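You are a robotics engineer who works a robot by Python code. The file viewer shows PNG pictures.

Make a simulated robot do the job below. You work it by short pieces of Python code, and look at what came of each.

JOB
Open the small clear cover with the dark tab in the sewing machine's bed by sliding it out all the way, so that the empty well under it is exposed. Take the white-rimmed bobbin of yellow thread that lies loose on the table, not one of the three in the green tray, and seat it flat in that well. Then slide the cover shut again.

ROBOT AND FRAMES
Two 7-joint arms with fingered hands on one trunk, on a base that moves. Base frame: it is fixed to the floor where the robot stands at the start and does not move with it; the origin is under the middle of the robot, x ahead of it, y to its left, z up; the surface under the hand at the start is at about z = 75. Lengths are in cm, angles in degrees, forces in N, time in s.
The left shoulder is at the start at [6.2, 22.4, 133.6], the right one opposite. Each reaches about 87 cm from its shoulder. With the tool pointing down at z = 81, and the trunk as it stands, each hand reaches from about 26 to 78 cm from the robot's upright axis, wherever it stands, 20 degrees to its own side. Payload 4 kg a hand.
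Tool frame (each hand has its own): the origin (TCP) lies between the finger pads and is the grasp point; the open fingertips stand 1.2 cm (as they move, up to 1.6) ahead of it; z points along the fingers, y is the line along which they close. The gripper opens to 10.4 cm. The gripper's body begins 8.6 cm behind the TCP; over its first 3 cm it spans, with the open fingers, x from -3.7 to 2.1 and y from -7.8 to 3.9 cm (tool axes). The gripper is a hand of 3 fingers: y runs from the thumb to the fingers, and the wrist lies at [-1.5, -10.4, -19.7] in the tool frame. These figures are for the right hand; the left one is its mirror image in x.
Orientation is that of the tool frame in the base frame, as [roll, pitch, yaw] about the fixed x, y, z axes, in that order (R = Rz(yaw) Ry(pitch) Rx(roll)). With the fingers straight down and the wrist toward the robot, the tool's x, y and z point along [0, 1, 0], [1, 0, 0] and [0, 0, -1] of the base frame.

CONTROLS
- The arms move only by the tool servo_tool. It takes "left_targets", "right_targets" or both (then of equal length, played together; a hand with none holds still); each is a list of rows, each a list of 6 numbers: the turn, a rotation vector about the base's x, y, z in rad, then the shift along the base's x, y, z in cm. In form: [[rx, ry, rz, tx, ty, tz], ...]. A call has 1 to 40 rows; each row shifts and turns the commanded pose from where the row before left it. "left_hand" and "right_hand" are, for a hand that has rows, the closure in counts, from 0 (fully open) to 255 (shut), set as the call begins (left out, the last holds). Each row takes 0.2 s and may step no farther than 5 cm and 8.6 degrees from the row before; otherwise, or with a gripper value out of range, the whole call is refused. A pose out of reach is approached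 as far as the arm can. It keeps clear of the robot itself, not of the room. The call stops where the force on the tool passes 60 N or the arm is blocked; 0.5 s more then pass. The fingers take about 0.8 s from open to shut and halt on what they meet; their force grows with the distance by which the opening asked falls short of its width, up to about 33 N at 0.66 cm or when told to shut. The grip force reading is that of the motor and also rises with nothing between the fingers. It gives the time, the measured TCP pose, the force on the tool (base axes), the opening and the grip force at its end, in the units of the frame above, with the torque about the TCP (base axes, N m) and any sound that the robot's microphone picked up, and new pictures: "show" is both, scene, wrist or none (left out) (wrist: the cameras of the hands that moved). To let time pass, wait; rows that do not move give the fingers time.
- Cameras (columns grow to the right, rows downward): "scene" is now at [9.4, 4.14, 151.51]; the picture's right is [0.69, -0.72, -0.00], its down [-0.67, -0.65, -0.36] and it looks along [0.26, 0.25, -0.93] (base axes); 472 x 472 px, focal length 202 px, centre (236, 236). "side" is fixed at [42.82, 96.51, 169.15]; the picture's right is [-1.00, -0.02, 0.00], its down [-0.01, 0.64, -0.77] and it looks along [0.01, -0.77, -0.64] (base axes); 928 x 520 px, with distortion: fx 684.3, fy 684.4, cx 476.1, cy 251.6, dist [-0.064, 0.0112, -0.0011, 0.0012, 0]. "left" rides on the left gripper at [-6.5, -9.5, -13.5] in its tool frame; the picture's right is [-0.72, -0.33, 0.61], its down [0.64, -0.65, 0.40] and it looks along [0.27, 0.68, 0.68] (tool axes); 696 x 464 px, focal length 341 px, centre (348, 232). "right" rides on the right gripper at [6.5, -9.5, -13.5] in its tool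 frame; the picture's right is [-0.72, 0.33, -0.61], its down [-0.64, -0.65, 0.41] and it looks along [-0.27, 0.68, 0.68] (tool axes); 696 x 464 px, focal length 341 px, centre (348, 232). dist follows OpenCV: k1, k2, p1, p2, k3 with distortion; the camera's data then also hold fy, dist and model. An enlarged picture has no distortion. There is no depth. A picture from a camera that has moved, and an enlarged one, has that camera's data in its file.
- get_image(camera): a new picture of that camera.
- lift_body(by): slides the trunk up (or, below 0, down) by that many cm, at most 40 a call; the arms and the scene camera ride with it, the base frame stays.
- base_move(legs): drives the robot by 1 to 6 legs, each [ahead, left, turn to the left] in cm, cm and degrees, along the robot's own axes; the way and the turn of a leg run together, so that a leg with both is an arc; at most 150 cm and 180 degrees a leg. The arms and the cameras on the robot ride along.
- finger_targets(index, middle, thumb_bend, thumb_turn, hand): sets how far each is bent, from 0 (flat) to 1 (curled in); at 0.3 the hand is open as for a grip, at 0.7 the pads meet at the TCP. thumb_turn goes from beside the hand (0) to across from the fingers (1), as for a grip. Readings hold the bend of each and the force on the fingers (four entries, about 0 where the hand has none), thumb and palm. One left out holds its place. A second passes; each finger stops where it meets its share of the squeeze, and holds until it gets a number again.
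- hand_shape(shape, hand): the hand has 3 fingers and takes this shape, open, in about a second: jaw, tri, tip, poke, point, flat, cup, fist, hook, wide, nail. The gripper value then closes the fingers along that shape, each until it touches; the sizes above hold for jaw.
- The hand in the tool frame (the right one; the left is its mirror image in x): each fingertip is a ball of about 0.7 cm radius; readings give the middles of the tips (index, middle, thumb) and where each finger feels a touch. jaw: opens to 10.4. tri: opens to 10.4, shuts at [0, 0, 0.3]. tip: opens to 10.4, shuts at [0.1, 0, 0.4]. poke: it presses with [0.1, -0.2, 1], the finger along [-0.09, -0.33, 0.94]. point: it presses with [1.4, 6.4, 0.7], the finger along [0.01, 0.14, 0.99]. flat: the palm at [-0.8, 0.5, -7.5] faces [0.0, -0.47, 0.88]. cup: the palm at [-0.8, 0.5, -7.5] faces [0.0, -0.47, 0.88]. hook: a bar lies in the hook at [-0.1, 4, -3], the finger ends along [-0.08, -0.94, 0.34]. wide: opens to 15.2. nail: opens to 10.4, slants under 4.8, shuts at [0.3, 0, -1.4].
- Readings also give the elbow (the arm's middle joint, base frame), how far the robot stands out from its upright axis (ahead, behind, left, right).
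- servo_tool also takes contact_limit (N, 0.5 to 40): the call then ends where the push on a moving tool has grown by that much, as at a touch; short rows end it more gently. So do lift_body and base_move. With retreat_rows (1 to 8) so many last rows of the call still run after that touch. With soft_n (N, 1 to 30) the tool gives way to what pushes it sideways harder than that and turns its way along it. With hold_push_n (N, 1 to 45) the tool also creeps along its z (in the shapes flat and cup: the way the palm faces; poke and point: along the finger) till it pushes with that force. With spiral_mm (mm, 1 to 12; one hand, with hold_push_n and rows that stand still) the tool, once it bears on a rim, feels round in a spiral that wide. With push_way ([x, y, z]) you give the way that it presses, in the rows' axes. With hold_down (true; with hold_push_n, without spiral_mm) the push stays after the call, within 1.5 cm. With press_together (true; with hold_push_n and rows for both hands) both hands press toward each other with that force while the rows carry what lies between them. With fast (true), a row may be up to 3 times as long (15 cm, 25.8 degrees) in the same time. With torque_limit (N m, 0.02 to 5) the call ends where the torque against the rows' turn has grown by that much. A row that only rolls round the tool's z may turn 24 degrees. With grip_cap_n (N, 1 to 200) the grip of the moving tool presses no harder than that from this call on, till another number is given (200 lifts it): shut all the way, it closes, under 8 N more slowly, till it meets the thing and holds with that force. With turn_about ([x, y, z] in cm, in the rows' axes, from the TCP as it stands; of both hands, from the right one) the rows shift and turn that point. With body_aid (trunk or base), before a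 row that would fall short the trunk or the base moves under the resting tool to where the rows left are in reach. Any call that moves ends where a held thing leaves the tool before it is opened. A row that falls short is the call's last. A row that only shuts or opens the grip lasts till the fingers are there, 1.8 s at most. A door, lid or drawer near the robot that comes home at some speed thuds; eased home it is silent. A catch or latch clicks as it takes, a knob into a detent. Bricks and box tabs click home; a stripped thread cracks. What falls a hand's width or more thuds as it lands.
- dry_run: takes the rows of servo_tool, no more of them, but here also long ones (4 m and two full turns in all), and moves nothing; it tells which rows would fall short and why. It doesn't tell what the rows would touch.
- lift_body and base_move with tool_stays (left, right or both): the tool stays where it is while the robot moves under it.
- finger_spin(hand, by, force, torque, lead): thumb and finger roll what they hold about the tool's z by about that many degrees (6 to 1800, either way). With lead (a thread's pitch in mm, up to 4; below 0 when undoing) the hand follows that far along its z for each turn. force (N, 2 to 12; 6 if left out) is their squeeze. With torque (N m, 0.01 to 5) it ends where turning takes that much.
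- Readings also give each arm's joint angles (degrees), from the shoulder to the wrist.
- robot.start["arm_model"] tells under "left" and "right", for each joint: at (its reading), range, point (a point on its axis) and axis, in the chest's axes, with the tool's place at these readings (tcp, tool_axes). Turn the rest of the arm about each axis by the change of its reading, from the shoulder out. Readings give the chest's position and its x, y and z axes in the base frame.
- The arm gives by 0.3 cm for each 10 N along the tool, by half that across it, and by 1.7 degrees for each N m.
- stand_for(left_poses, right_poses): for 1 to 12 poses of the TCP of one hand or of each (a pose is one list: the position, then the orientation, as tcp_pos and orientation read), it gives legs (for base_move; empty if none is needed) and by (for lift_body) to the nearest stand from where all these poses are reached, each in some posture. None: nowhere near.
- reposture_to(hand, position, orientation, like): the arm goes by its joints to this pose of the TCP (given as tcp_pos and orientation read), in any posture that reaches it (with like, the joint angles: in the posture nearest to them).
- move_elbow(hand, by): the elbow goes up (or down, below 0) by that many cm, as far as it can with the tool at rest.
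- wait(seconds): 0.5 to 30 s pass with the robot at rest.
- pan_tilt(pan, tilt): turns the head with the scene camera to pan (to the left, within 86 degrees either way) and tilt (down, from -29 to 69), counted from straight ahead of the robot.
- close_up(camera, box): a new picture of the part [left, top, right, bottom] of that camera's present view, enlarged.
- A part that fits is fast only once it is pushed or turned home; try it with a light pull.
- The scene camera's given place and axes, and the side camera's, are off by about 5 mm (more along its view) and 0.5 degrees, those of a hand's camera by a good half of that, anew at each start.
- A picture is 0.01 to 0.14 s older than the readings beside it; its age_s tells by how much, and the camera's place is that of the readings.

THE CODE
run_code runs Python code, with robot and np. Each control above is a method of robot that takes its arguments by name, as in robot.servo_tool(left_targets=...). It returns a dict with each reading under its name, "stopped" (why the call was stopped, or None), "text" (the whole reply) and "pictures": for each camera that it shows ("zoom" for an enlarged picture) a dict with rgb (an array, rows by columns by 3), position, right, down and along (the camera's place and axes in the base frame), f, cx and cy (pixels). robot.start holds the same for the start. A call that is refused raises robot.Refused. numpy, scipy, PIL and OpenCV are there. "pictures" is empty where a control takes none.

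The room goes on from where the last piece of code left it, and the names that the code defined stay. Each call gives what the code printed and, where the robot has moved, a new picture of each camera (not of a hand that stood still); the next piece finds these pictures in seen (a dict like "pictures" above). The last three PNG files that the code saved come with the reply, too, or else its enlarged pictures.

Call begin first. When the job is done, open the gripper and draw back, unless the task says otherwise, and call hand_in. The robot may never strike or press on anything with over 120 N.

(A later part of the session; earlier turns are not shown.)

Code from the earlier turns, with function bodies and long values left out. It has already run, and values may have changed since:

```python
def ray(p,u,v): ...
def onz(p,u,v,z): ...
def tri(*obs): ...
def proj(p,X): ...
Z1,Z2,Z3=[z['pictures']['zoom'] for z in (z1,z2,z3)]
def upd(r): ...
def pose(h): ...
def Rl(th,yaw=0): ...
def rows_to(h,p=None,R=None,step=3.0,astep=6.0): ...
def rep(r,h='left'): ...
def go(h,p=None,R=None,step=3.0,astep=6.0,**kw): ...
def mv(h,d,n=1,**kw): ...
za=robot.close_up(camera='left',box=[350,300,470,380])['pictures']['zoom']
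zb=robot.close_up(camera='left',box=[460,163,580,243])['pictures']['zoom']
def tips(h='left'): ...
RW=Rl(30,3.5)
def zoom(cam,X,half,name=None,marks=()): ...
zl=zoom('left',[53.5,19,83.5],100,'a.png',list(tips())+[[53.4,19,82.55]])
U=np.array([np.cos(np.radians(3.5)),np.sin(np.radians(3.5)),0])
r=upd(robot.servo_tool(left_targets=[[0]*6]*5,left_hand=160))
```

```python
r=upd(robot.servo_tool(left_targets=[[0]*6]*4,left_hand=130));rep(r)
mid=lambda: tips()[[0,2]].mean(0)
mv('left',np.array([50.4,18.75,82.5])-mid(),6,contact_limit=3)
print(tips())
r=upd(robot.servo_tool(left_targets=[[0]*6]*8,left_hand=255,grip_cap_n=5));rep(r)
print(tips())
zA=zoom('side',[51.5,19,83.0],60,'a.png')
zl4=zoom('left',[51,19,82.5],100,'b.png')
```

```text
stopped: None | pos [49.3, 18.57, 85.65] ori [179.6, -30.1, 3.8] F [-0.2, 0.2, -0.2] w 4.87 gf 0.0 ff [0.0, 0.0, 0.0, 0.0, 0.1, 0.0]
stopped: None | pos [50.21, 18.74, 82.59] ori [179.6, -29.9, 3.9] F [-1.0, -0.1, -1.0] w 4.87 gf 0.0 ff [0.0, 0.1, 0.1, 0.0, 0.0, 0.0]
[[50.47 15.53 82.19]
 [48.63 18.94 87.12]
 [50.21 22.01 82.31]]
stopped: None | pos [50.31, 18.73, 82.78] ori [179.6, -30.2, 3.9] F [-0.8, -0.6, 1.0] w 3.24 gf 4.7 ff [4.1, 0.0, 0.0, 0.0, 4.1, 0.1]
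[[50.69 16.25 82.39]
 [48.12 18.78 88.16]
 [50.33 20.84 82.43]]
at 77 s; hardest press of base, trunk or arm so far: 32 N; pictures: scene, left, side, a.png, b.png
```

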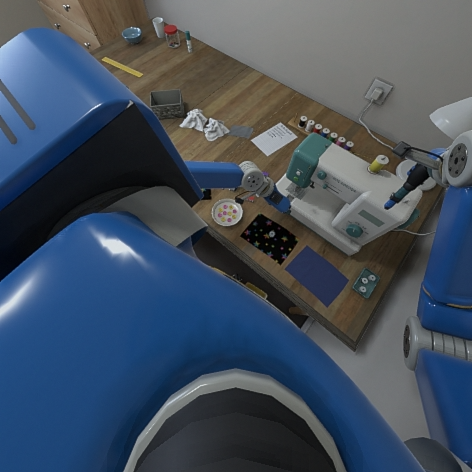

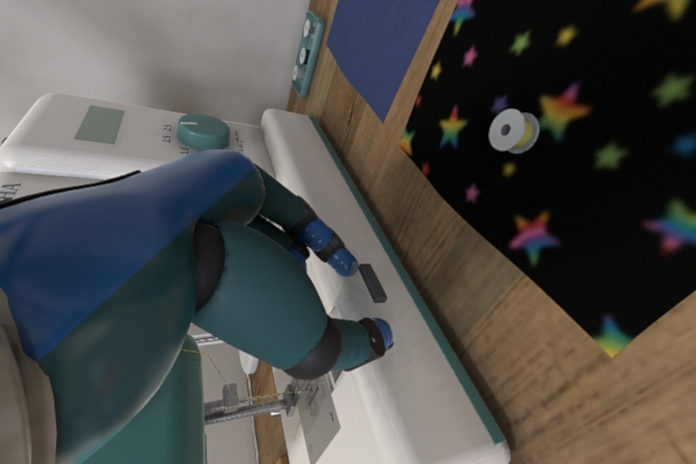

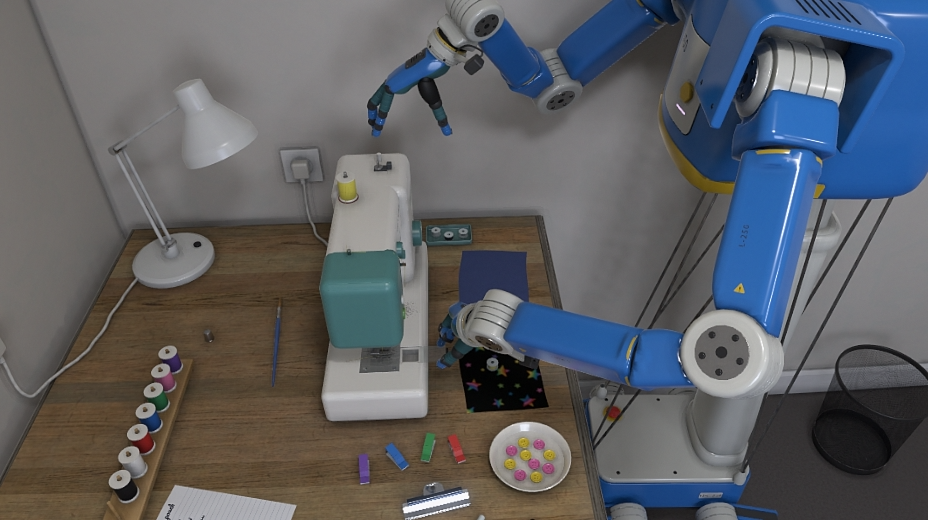

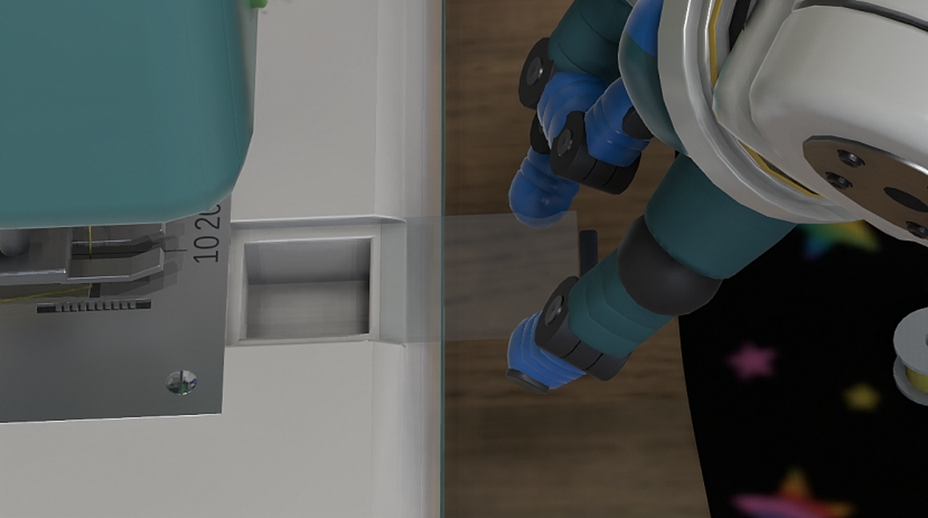

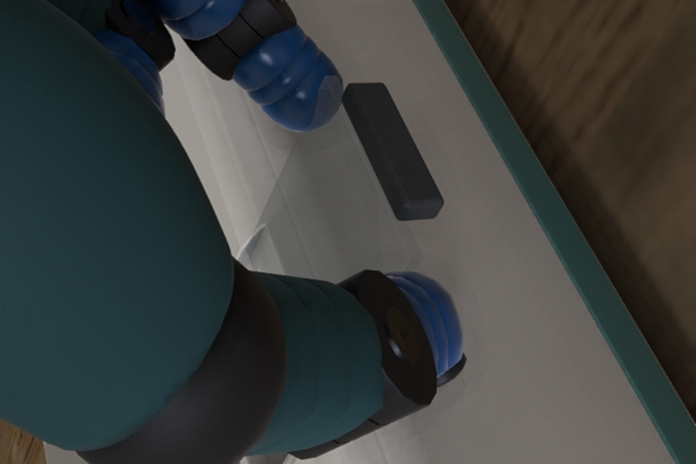

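```python
r=mv('left',-0.6*U,8,contact_limit=3)
print(tips())
r=upd(robot.wait(seconds=0.5));rep(r)
zB=zoom('side',[51.5,19,83.0],60,'a.png')
```

```text
stopped: stopped in row 7 (left hand): the force on the tool changed by as much as was asked; the commanded pose now lies on the row's line, as far along as the tool got | pos [50.1, 18.76, 82.84] ori [179.6, -30.2, 3.9] F [1.6, -0.6, -0.1] w 3.14 gf 5.1 ff [4.3, 0.1, 0.0, 0.0, 3.7, 0.1]
[[50.48 16.28 82.45]
 [47.91 18.81 88.22]
 [50.12 20.87 82.49]]
stopped: None | pos [50.1, 18.76, 82.84] ori [179.6, -30.2, 3.9] F [0.9, 0.1, -0.1] w 3.14 gf 5.1 ff [4.5, 0.1, 0.1, 0.0, 3.6, 0.0]
at 79 s; hardest press of base, trunk or arm so far: 32 N; pictures: scene, side, a.png
```

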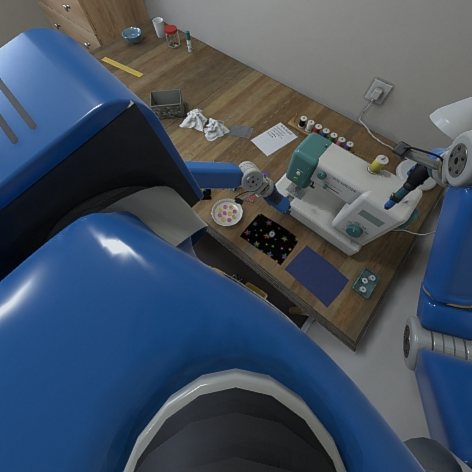

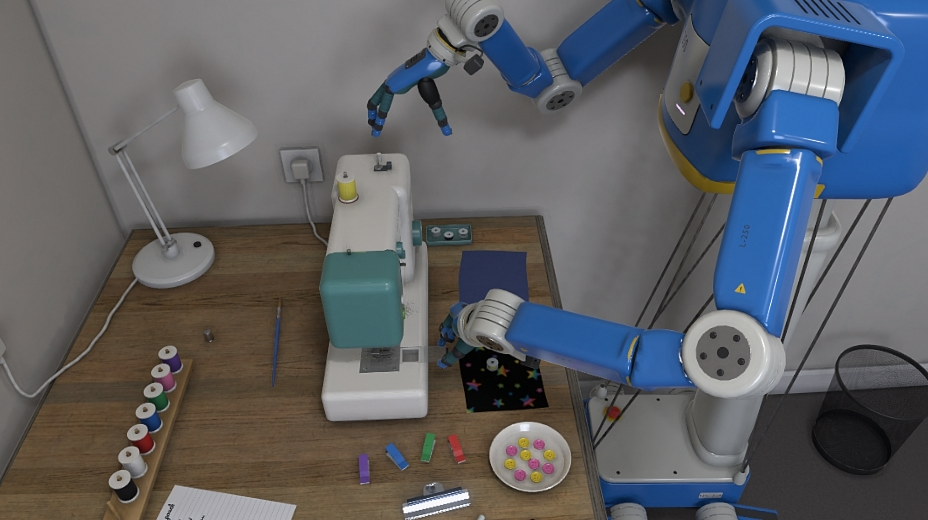

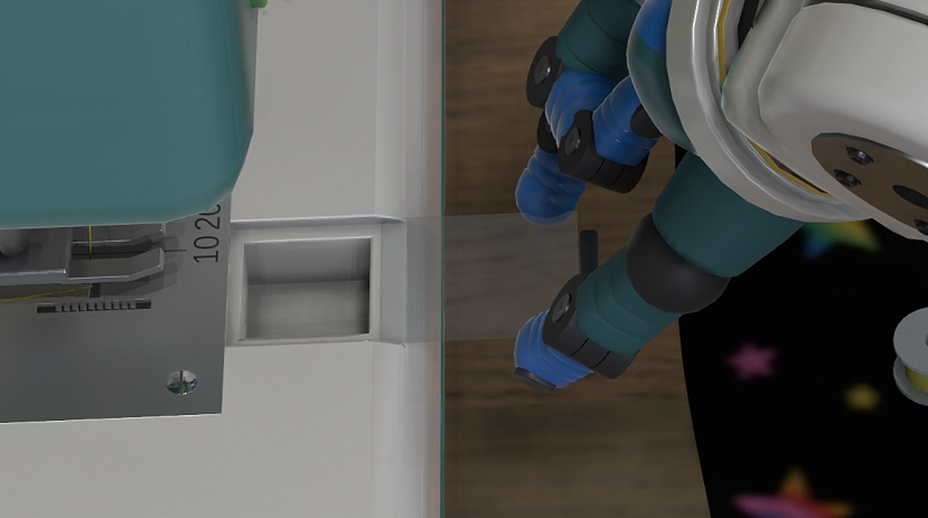

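```python
mv('left',0.15*U,1)
r=upd(robot.servo_tool(left_targets=[[0]*6]*5,left_hand=130));rep(r)
mv('left',[0,0,3.5],5,contact_limit=4)
go('left',[41.5,15.0,85],RW,step=1.5)
r=upd(robot.servo_tool(left_targets=[[0]*6]*4,left_hand=165));rep(r)
zb1=zoom('left',[41.7,15,76.3],60,'a.png',[[41.7,15,76.3]])
go('left',[41.5,15.0,79.5],RW,step=1.0)
print(tips())
zb2=zoom('left',[41.7,15,76.8],80,'b.png',[[41.7,15,76.3]]+list(tips()[[0,2]]))
zb3=zoom('side',[41.7,15,77.5],60,'c.png',[[41.7,15,76.3]]+list(tips()[[0,2]]))
```

```text
stopped: None | pos [50.2, 18.8, 82.6] ori [179.6, -30.2, 3.9] F [0.7, -0.4, 0.7] w 3.14 gf 4.8 ff [4.1, 0.1, 0.0, 0.0, 3.4, 0.0]
stopped: None | pos [50.17, 18.82, 82.6] ori [179.6, -30.2, 3.9] F [0.2, -0.5, 0.0] w 5.12 gf 0.0 ff [0.0, 0.1, 0.0, 0.0, 0.0, 0.0]
stopped: None | pos [50.29, 18.84, 86.37] ori [179.6, -30.2, 3.9] F [0.7, -0.3, -0.7] w 5.12 gf 0.1 ff [0.1, 0.0, 0.0, 0.1, 0.1, 0.0]
stopped: None | pos [41.35, 15.04, 84.9] ori [-180.0, -29.9, 3.7] F [0.0, -0.2, 0.7] w 5.12 gf 0.0 ff [0.0, 0.0, 0.0, 0.0, 0.0, 0.0]
stopped: None | pos [41.36, 15.06, 84.91] ori [-180.0, -29.9, 3.7] F [0.1, -0.2, -0.7] w 3.85 gf 0.1 ff [0.1, 0.0, 0.0, 0.0, 0.0, 0.0]
stopped: None | pos [41.43, 14.95, 79.42] ori [180.0, -29.8, 3.1] F [0.1, 0.0, 0.3] w 3.85 gf 0.1 ff [0.1, 0.0, 0.0, 0.0, 0.0, 0.0]
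[[41.72 12.36 79.08]
 [39.8  15.2  83.91]
 [41.41 17.54 79.13]]
at 89 s; hardest press of base, trunk or arm so far: 32 N; pictures: scene, left, side, a.png, b.png, c.png
```

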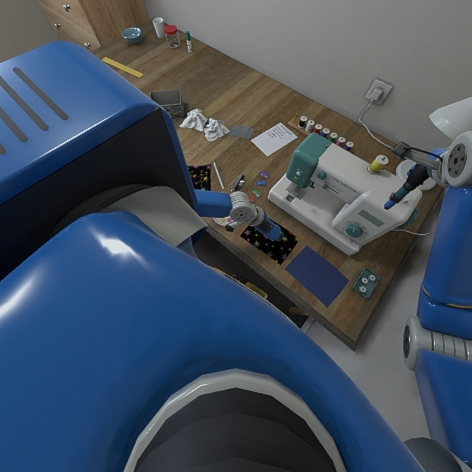

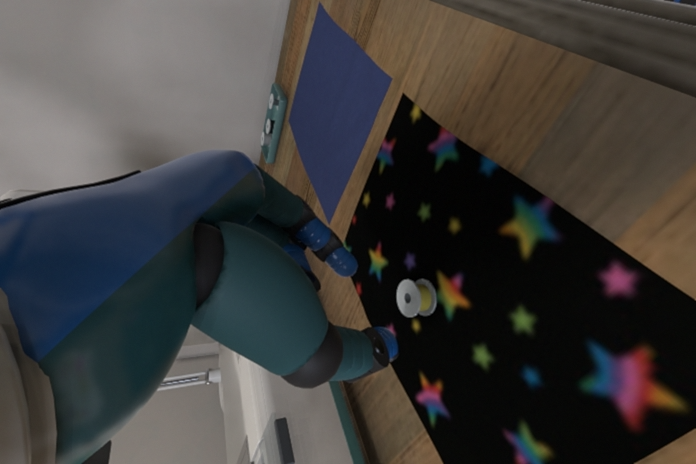

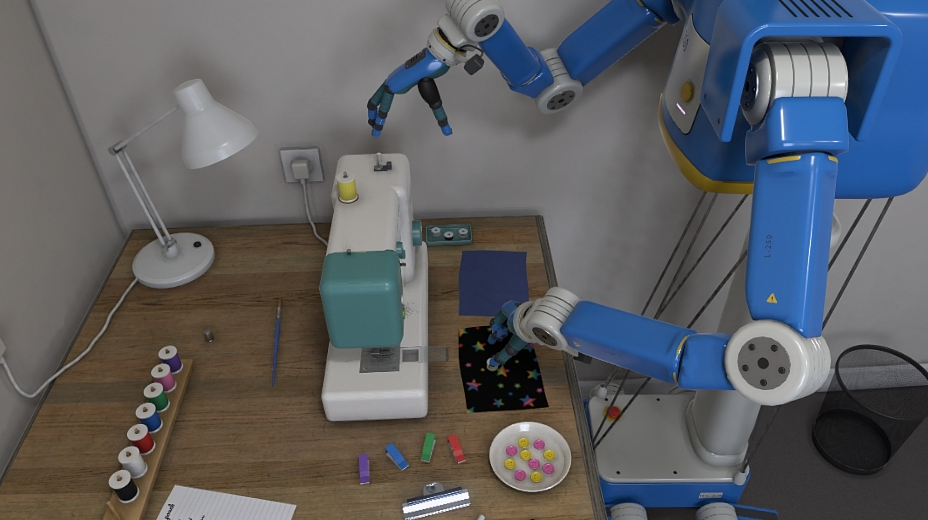

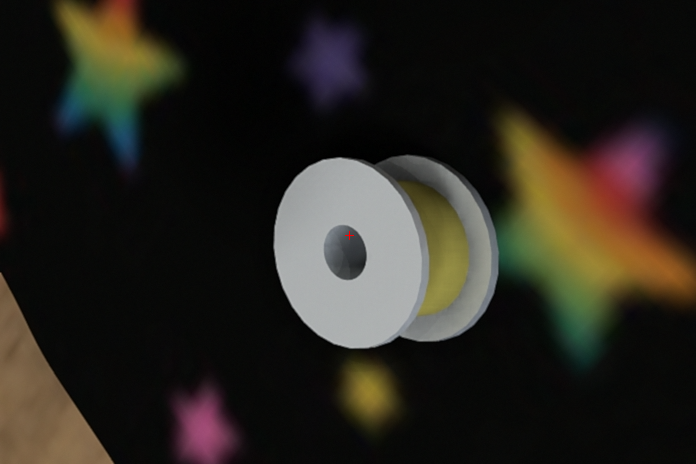

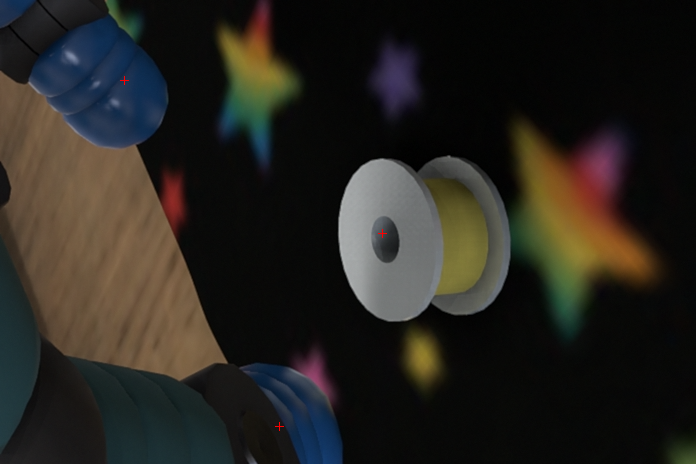

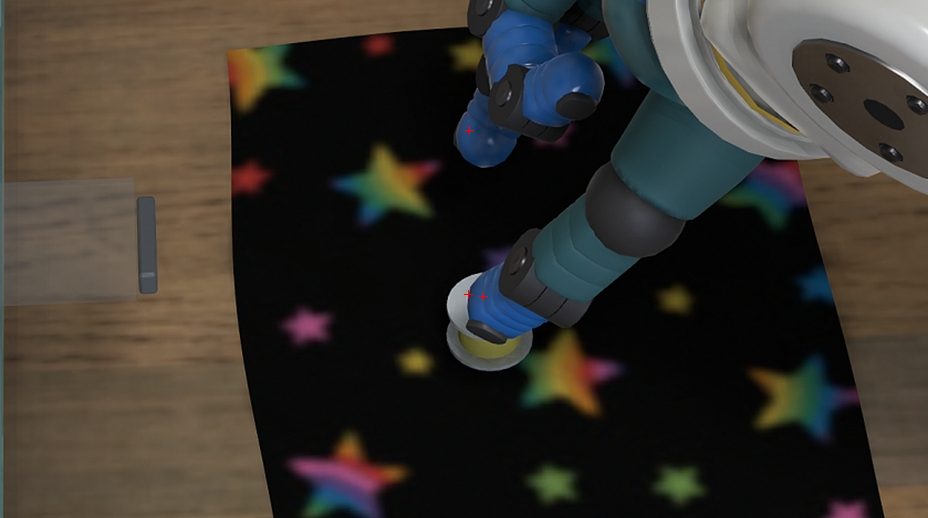

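```python
B,e=tri((zb1,345,252),(zb2,385,239),(zb,315,228),(Z3,347,218));print(B,e)
print(tri((zb1,345,252),(zb2,385,239),(zb,315,228)))
mv('left',np.array([41.6,15.05,76.3])-mid(),8,contact_limit=3)
print(tips(),mid())
zb4=zoom('left',[41.7,15,76.3],80,'b.png',[B]+list(tips()[[0,2]]))
zb5=zoom('side',[41.7,15,76.5],60,'c.png',[B]+list(tips()[[0,2]]))
```

```text
[41.56 15.24 76.5 ] [0.11, 0.06, 0.05, 0.02]
(array([41.58, 15.23, 76.49]), [0.11, 0.06, 0.06])
stopped: None | pos [41.56, 15.0, 76.82] ori [179.8, -29.8, 3.2] F [0.0, -0.5, 0.8] w 3.85 gf 0.1 ff [0.1, 0.0, 0.0, 0.0, 0.0, 0.0]
[[41.85 12.41 76.49]
 [39.93 15.27 81.31]
 [41.54 17.59 76.52]] [41.69 15.   76.51]
at 91 s; hardest press of base, trunk or arm so far: 32 N; pictures: scene, left, side, b.png, c.png
```

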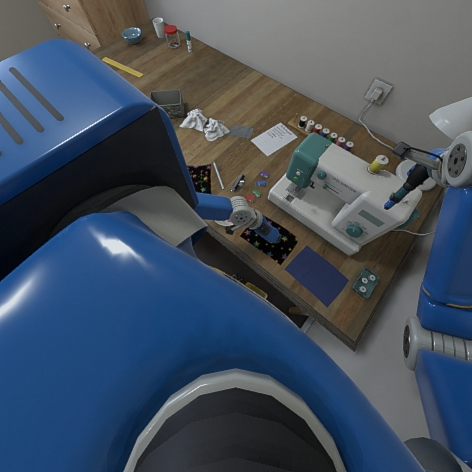

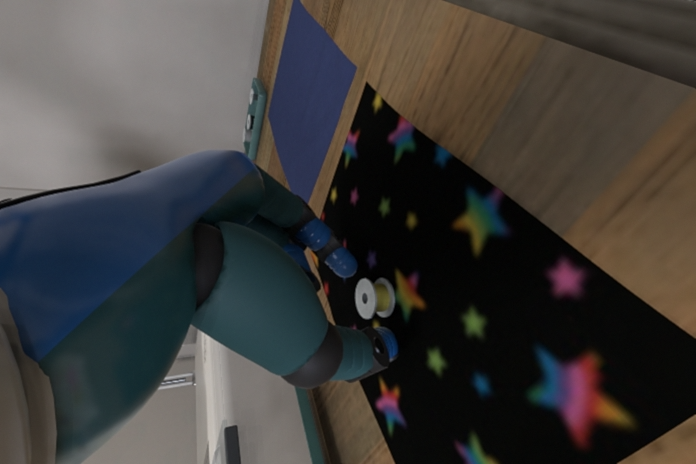

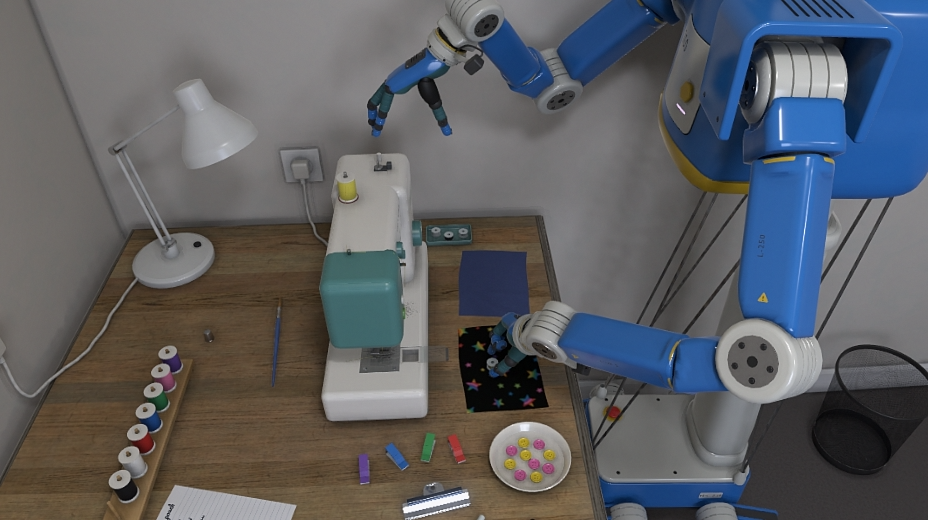

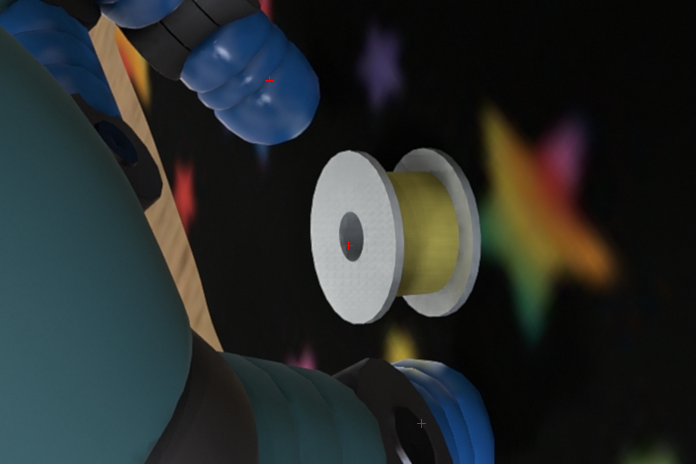

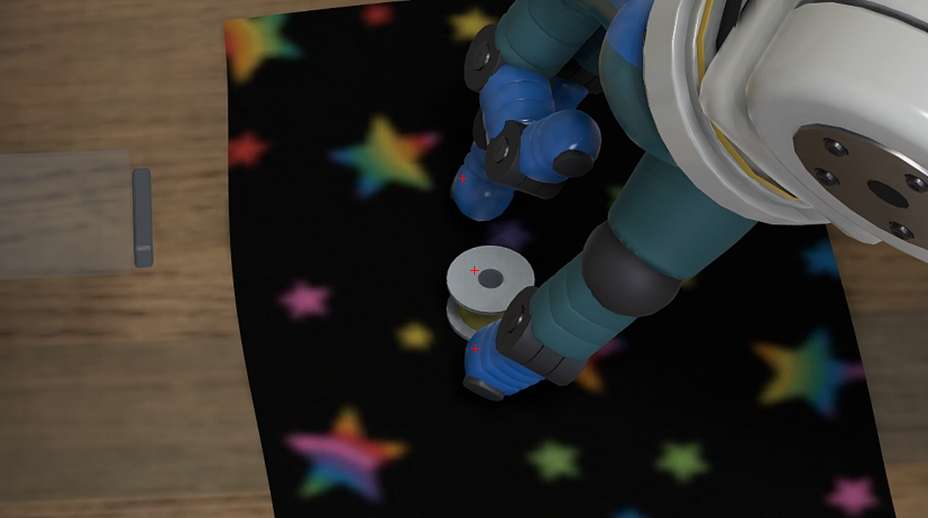

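```python
mv('left',[-0.03,0.08,-0.12],1)
print(mid())
if mid()[2]>76.32:
    mv('left',[0,0,76.22-mid()[2]],1);print(mid())
r=upd(robot.servo_tool(left_targets=[[0]*6]*8,left_hand=255,grip_cap_n=4));rep(r)
print(tips(),mid())
zb4=zoom('left',[41.7,15,76.3],80,'b.png',list(tips()[[0,2]]))
zb5=zoom('side',[41.7,15,76.5],60,'c.png',list(tips()[[0,2]]))
```

```text
stopped: None | pos [41.57, 15.09, 76.51] ori [180.0, -29.8, 3.1] F [-0.5, 0.3, 0.2] w 3.85 gf 0.1 ff [0.0, 0.0, 0.1, 0.1, 0.0, 0.0]
[41.7  15.09 76.2 ]
stopped: None | pos [41.41, 15.15, 76.58] ori [180.0, -29.8, 3.1] F [0.8, -0.5, 0.5] w 1.29 gf 4.6 ff [3.5, 0.0, 0.0, 0.0, 3.4, 0.1]
[[41.69 13.73 76.23]
 [39.54 15.33 81.77]
 [41.47 16.67 76.36]] [41.58 15.2  76.3 ]
at 94 s; hardest press of base, trunk or arm so far: 32 N; pictures: scene, left, side, b.png, c.png
```

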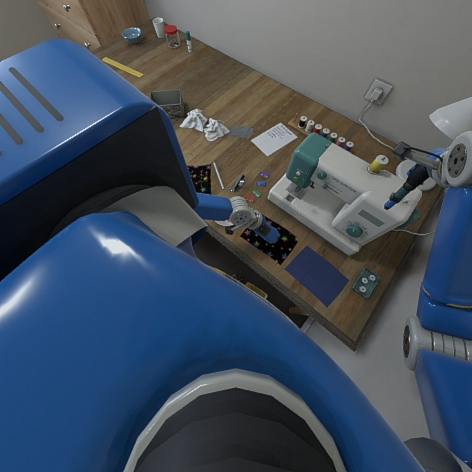

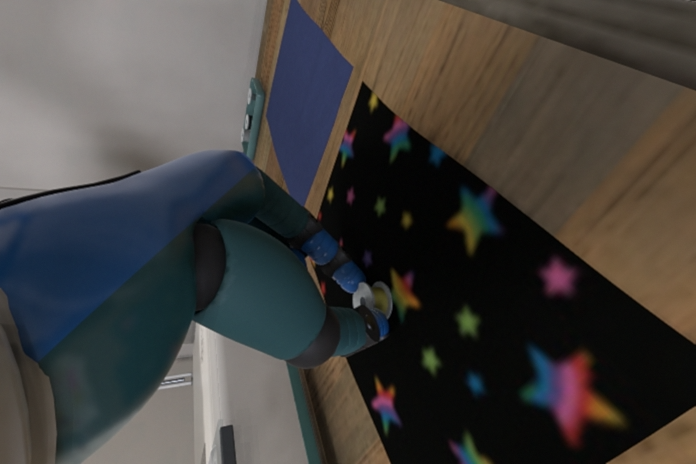

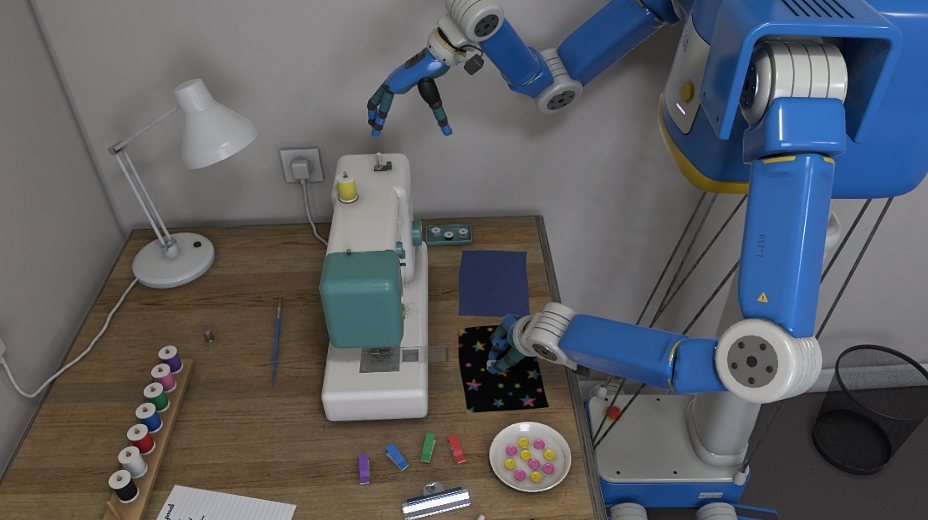

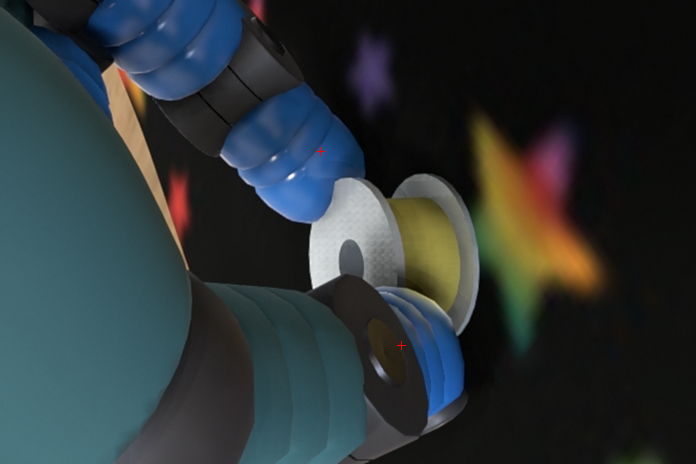

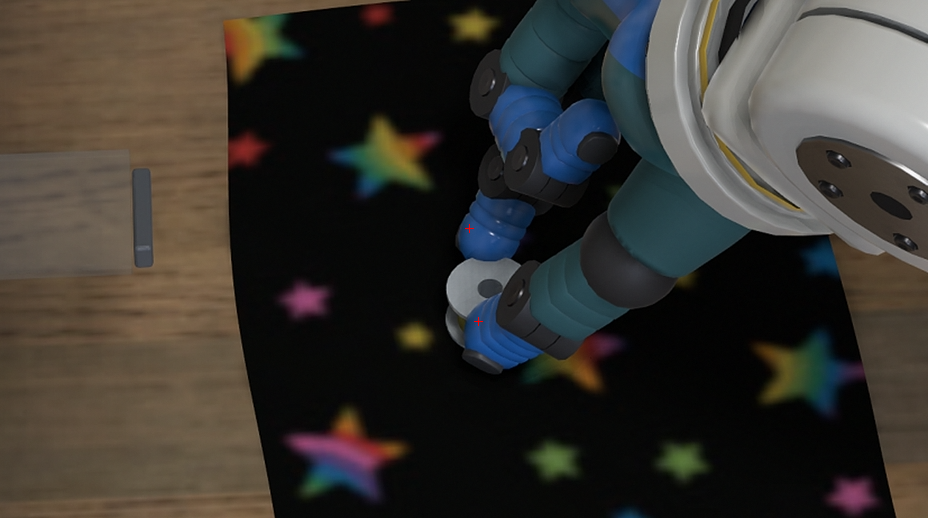

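```python
r=mv('left',[0,0,2.0],8)
print(tips(),mid())
zb4=zoom('left',mid(),80,'b.png',list(tips()[[0,2]]))
zb5=zoom('side',mid(),60,'c.png',list(tips()[[0,2]]))
```

```text
stopped: None | pos [41.39, 15.23, 78.64] ori [180.0, -29.8, 3.1] F [0.5, 0.6, 1.0] w 1.29 gf 3.7 ff [3.7, 0.0, 0.1, 0.0, 3.3, 0.0]
[[41.67 13.81 78.29]
 [39.52 15.41 83.83]
 [41.45 16.75 78.42]] [41.56 15.28 78.36]
at 96 s; hardest press of base, trunk or arm so far: 32 N; pictures: scene, left, side, b.png, c.png
```

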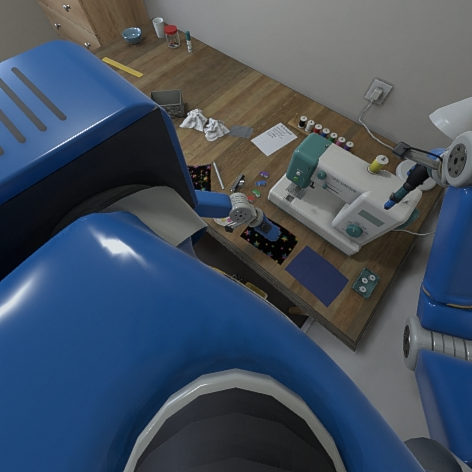

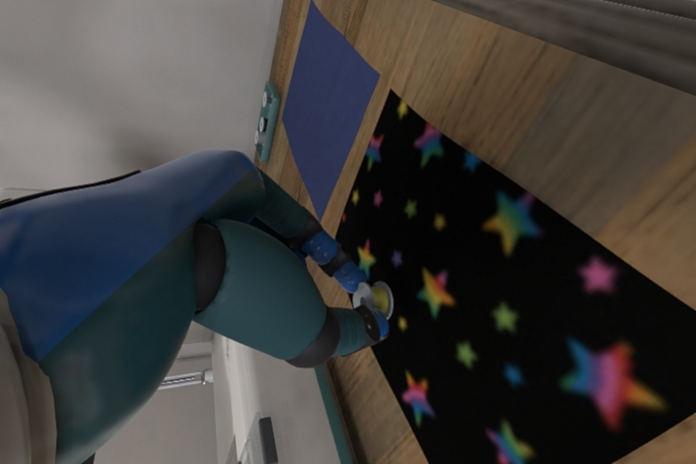

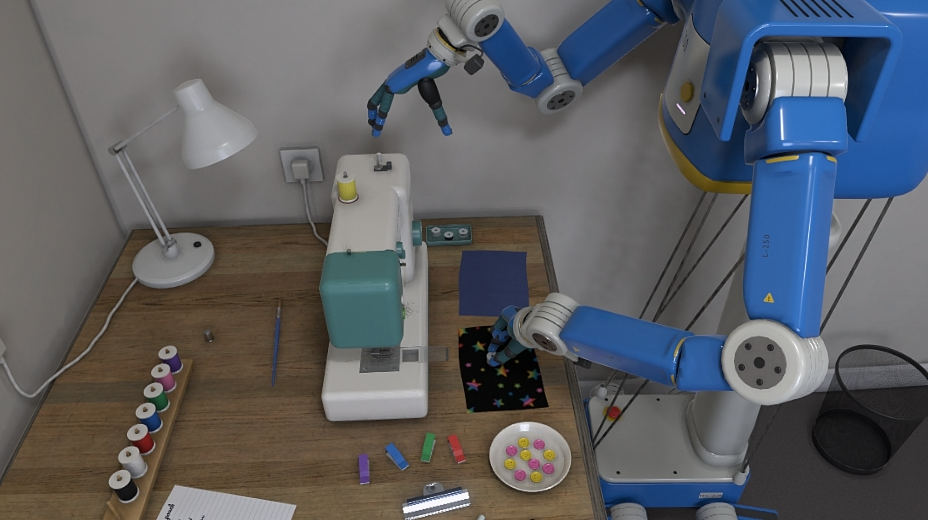

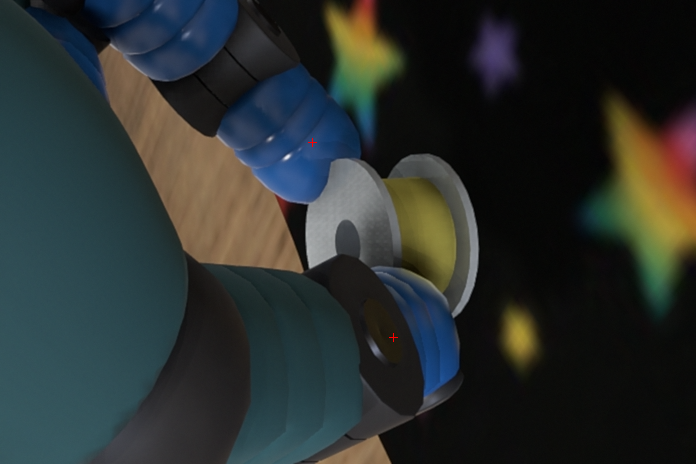

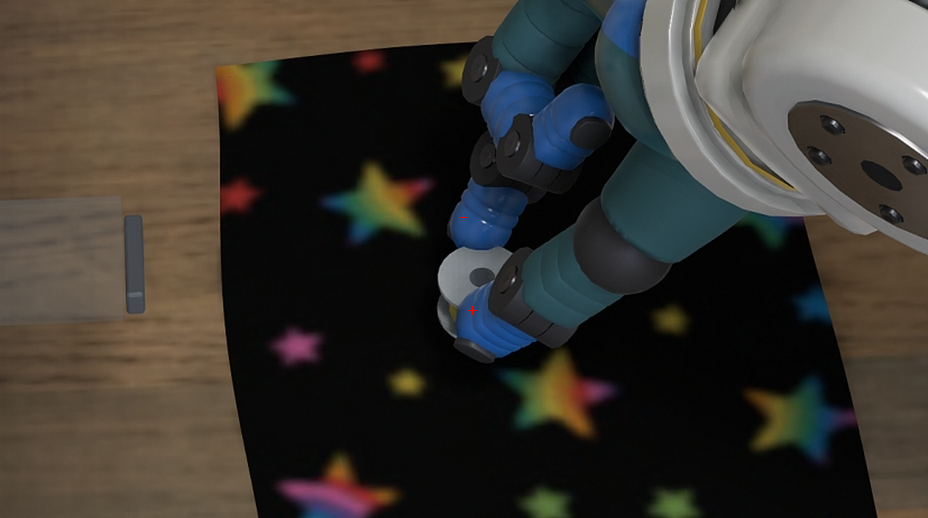

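```python
mv('left',[0,0,7.2],10)
mv('left',np.array([52.5,18.6,85.0])-mid(),14)
mv('left',np.array([54.3,18.7,84.3])-mid(),6,contact_limit=3)
print(tips(),mid())
zb4=zoom('left',mid(),100,'b.png')
zb5=zoom('side',mid()+[0,0,3],80,'c.png')
```

```text
stopped: None | pos [41.49, 15.16, 85.8] ori [180.0, -29.8, 3.1] F [0.2, -0.3, -0.6] w 1.29 gf 3.3 ff [3.4, 0.0, 0.1, 0.0, 3.3, 0.0]
stopped: None | pos [52.31, 18.55, 85.24] ori [179.9, -29.7, 3.2] F [0.0, -0.6, 0.3] w 1.32 gf 3.1 ff [2.6, 0.0, 0.1, 0.1, 2.5, 0.0]
stopped: None | pos [54.19, 18.45, 84.82] ori [179.9, -29.8, 3.1] F [0.6, 0.1, -0.9] w 1.32 gf 3.1 ff [2.6, 0.0, 0.0, 0.0, 2.5, 0.0]
[[54.44 16.97 84.45]
 [52.32 18.64 90.01]
 [54.2  19.96 84.44]] [54.32 18.47 84.44]
at 103 s; hardest press of base, trunk or arm so far: 32 N; pictures: scene, left, side, b.png, c.png
```

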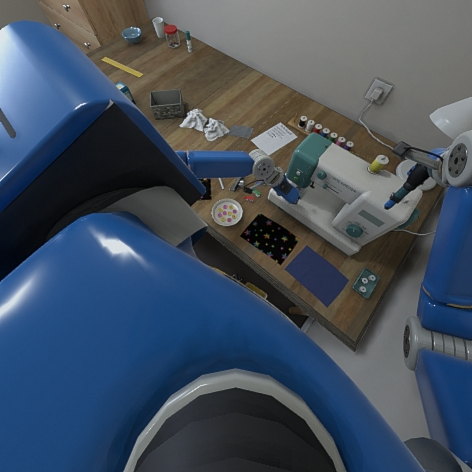

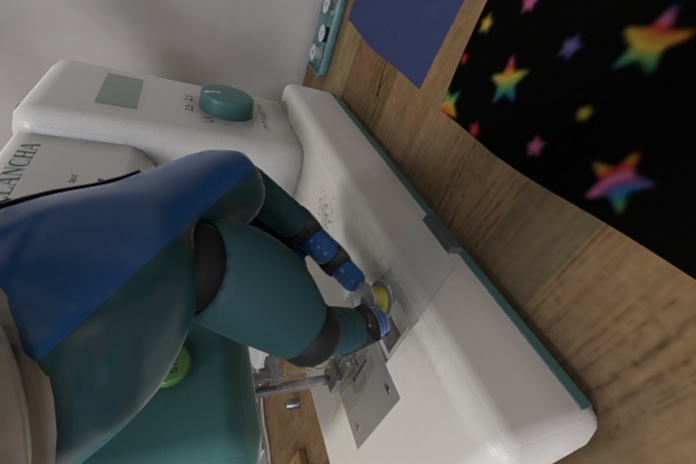

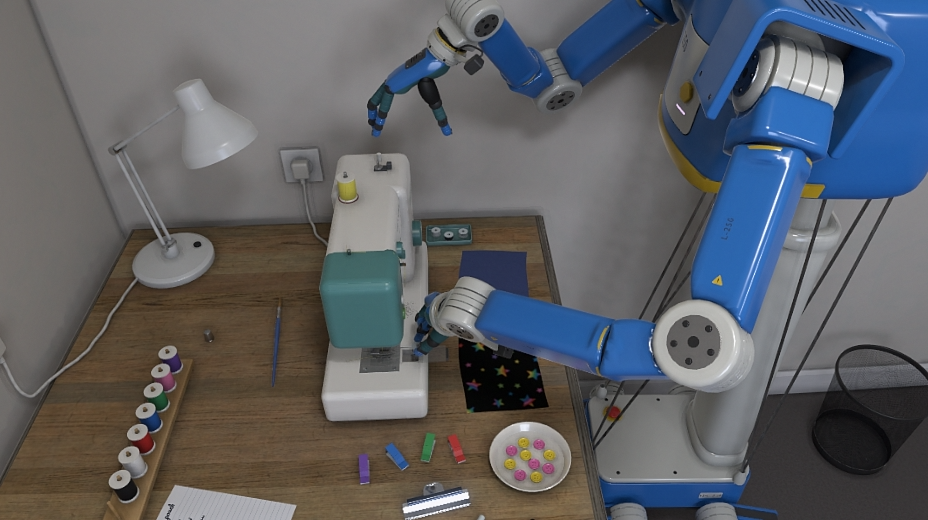

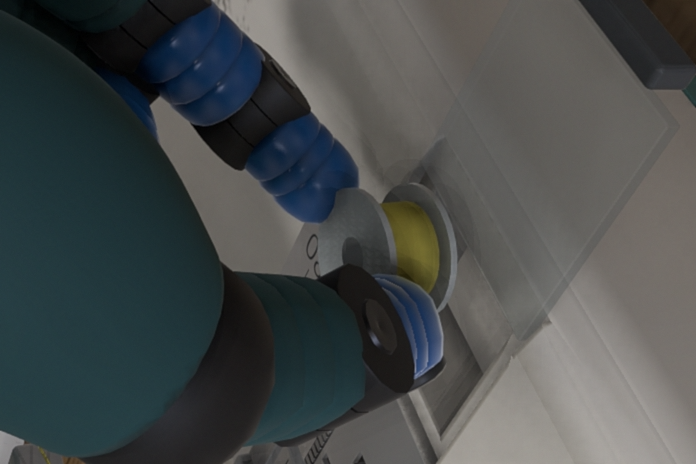

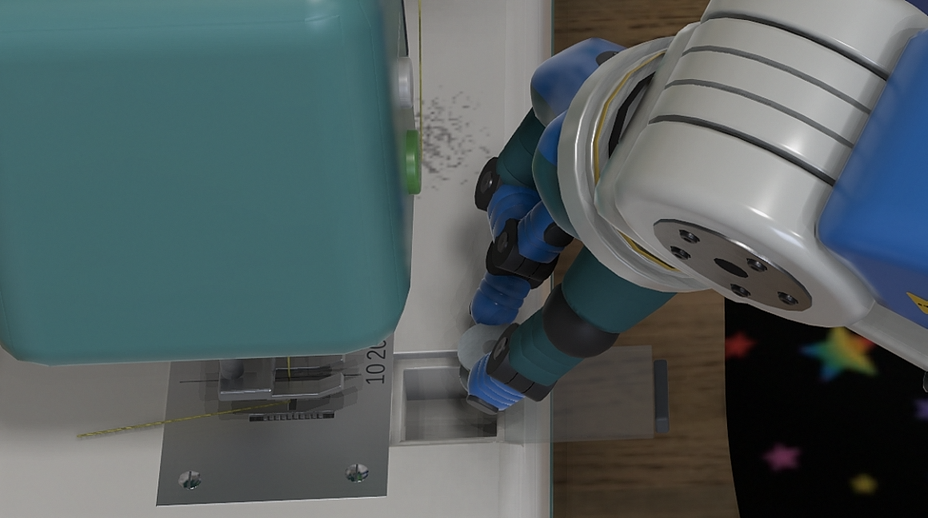

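```python
m=mid()
Ws=np.mean([onz(zA,u,v,82.4) for u,v in [(243,240),(373,237),(371,335),(245,340)]],0)
Bs=onz(zb5,493,349,m[2]+0.08)
print('side: well',Ws,'bob',Bs,'d',Ws-Bs)
cs=[tri((za,257,251),(Z2,422,230),(zl,305,288))[0],tri((za,321,141),(Z2,502,279),(zl,347,192))[0],tri((za,407,293),(Z2,409,359),(zl,417,323))[0],tri((za,334,404),(Z2,337,311),(zl,352,422))[0]]
print(np.array(cs),np.mean(cs,0))
print('corner now',onz(zb4,440,437,82.4))
print('bob top left cam',onz(zb4,351,256,m[2]+0.2),onz(zb4,351,256,m[2]+0.08))
o,d=ray(za,325,243);c=cs[0];t=np.dot(c[:2]-o[:2],d[:2])/np.dot(d[:2],d[:2]);print('bottom',o+t*d)
mv('left',np.array([55.5,18.8,84.1])-mid(),6,contact_limit=3)
print(tips(),mid())
zb6=zoom('left',mid(),80,'b.png')
zb7=zoom('side',mid()+[0,0,1],50,'c.png')
```

```text
side: well [55.07 19.38 82.4 ] bob [53.75 19.17 84.52] d [ 1.32  0.21 -2.12]
[[57.03 17.72 82.25]
 [54.05 17.63 82.52]
 [54.04 20.34 82.44]
 [56.64 20.61 82.57]] [55.44 19.07 82.44]
corner now [57.1  20.52 82.4 ]
bob top left cam [54.19 18.95 84.64] [54.37 18.83 84.52]
bottom [57.04 17.74 80.94]
stopped: None | pos [55.3, 18.98, 84.24] ori [-180.0, -29.8, 3.1] F [0.1, 0.5, 0.4] w 1.32 gf 3.1 ff [2.5, 0.0, 0.0, 0.0, 2.5, 0.0]
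[[55.55 17.5  83.86]
 [53.43 19.16 89.43]
 [55.31 20.49 83.86]] [55.43 19.   83.86]
at 105 s; hardest press of base, trunk or arm so far: 32 N; pictures: scene, left, side, b.png, c.png
```

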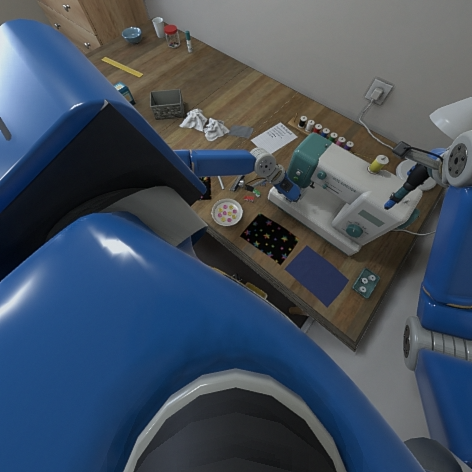

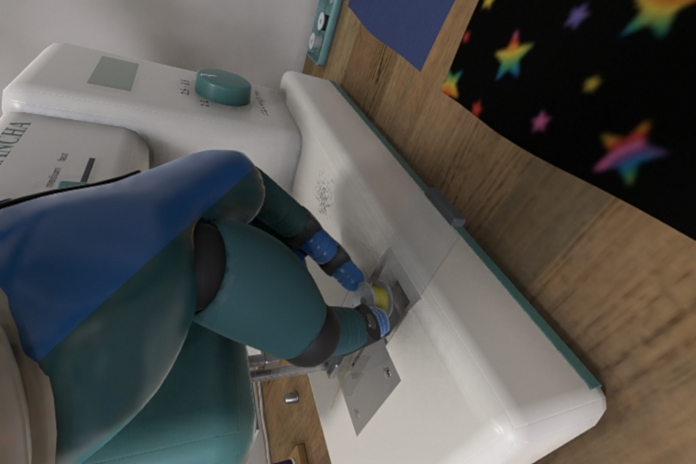

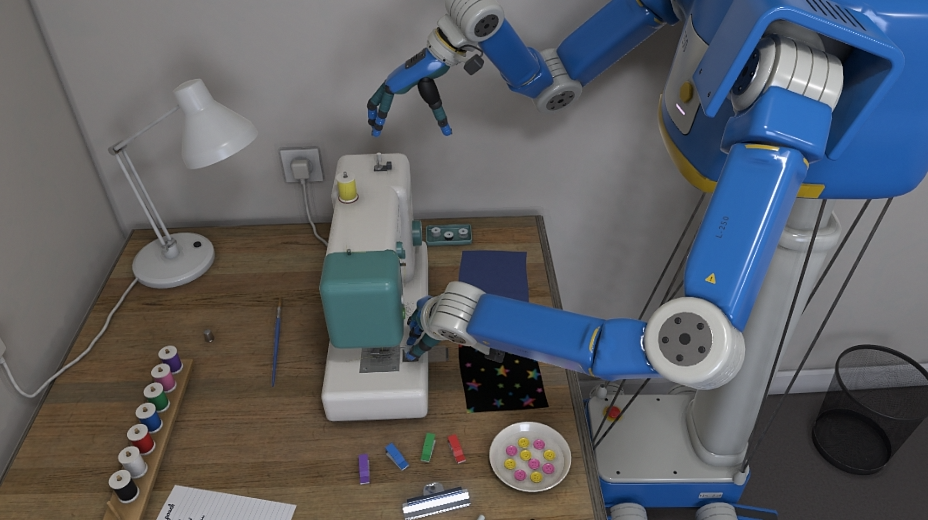

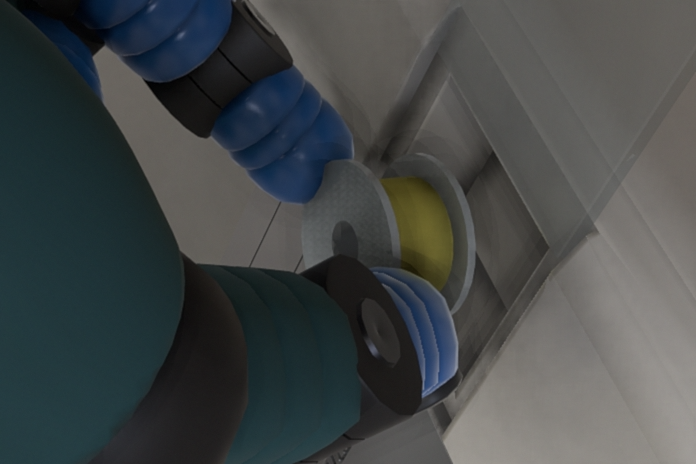

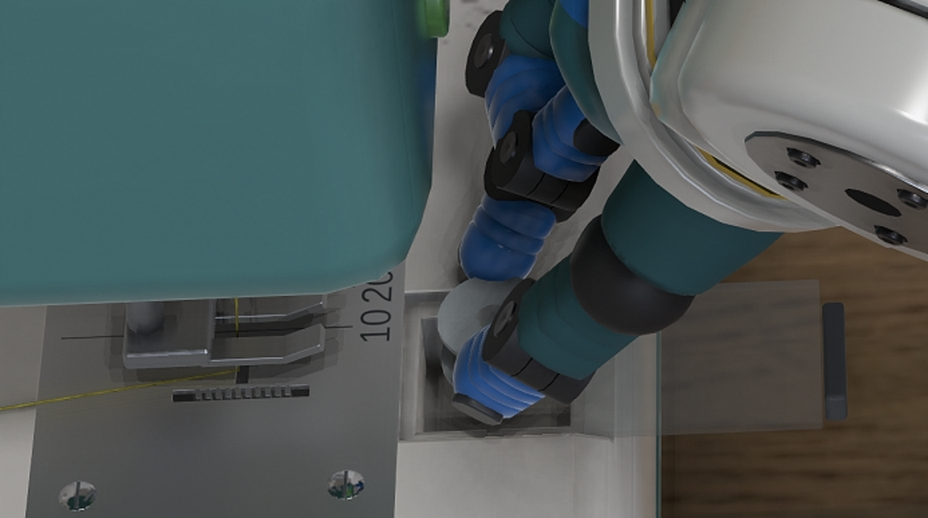

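```python
m=mid()
a=onz(zb6,449,74,82.4);b=onz(zb6,549,247,82.4);print(a,b,np.linalg.norm(a-b),'centre',(a+b)/2+1.38*U)
print('top',onz(zb6,344,240,m[2]+0.12),'bot',onz(zb6,432,237,m[2]+0.12-1.12))
print('side',onz(zb7,493,321,m[2]+0.08),Ws)
mv('left',[0.03,-0.22,-0.1],2)
print(mid())
zb6=zoom('left',mid(),80,'b.png')
zb7=zoom('side',mid()+[0,0,1],50,'c.png')
```

```text
[54.18 17.59 82.4 ] [54.01 20.33 82.4 ] 2.7465093703689822 centre [55.47 19.04 82.4 ]
top [55.4  19.11 83.98] bot [55.28 19.23 82.86]
side [55.05 19.54 83.94] [55.07 19.38 82.4 ]
stopped: None | pos [55.45, 18.68, 84.25] ori [-180.0, -29.8, 3.1] F [-0.3, -0.3, 0.7] w 1.32 gf 2.6 ff [2.5, 0.1, 0.0, 0.0, 2.5, 0.0]
[55.58 18.7  83.87]
at 106 s; hardest press of base, trunk or arm so far: 32 N; pictures: scene, side, b.png, c.png
```

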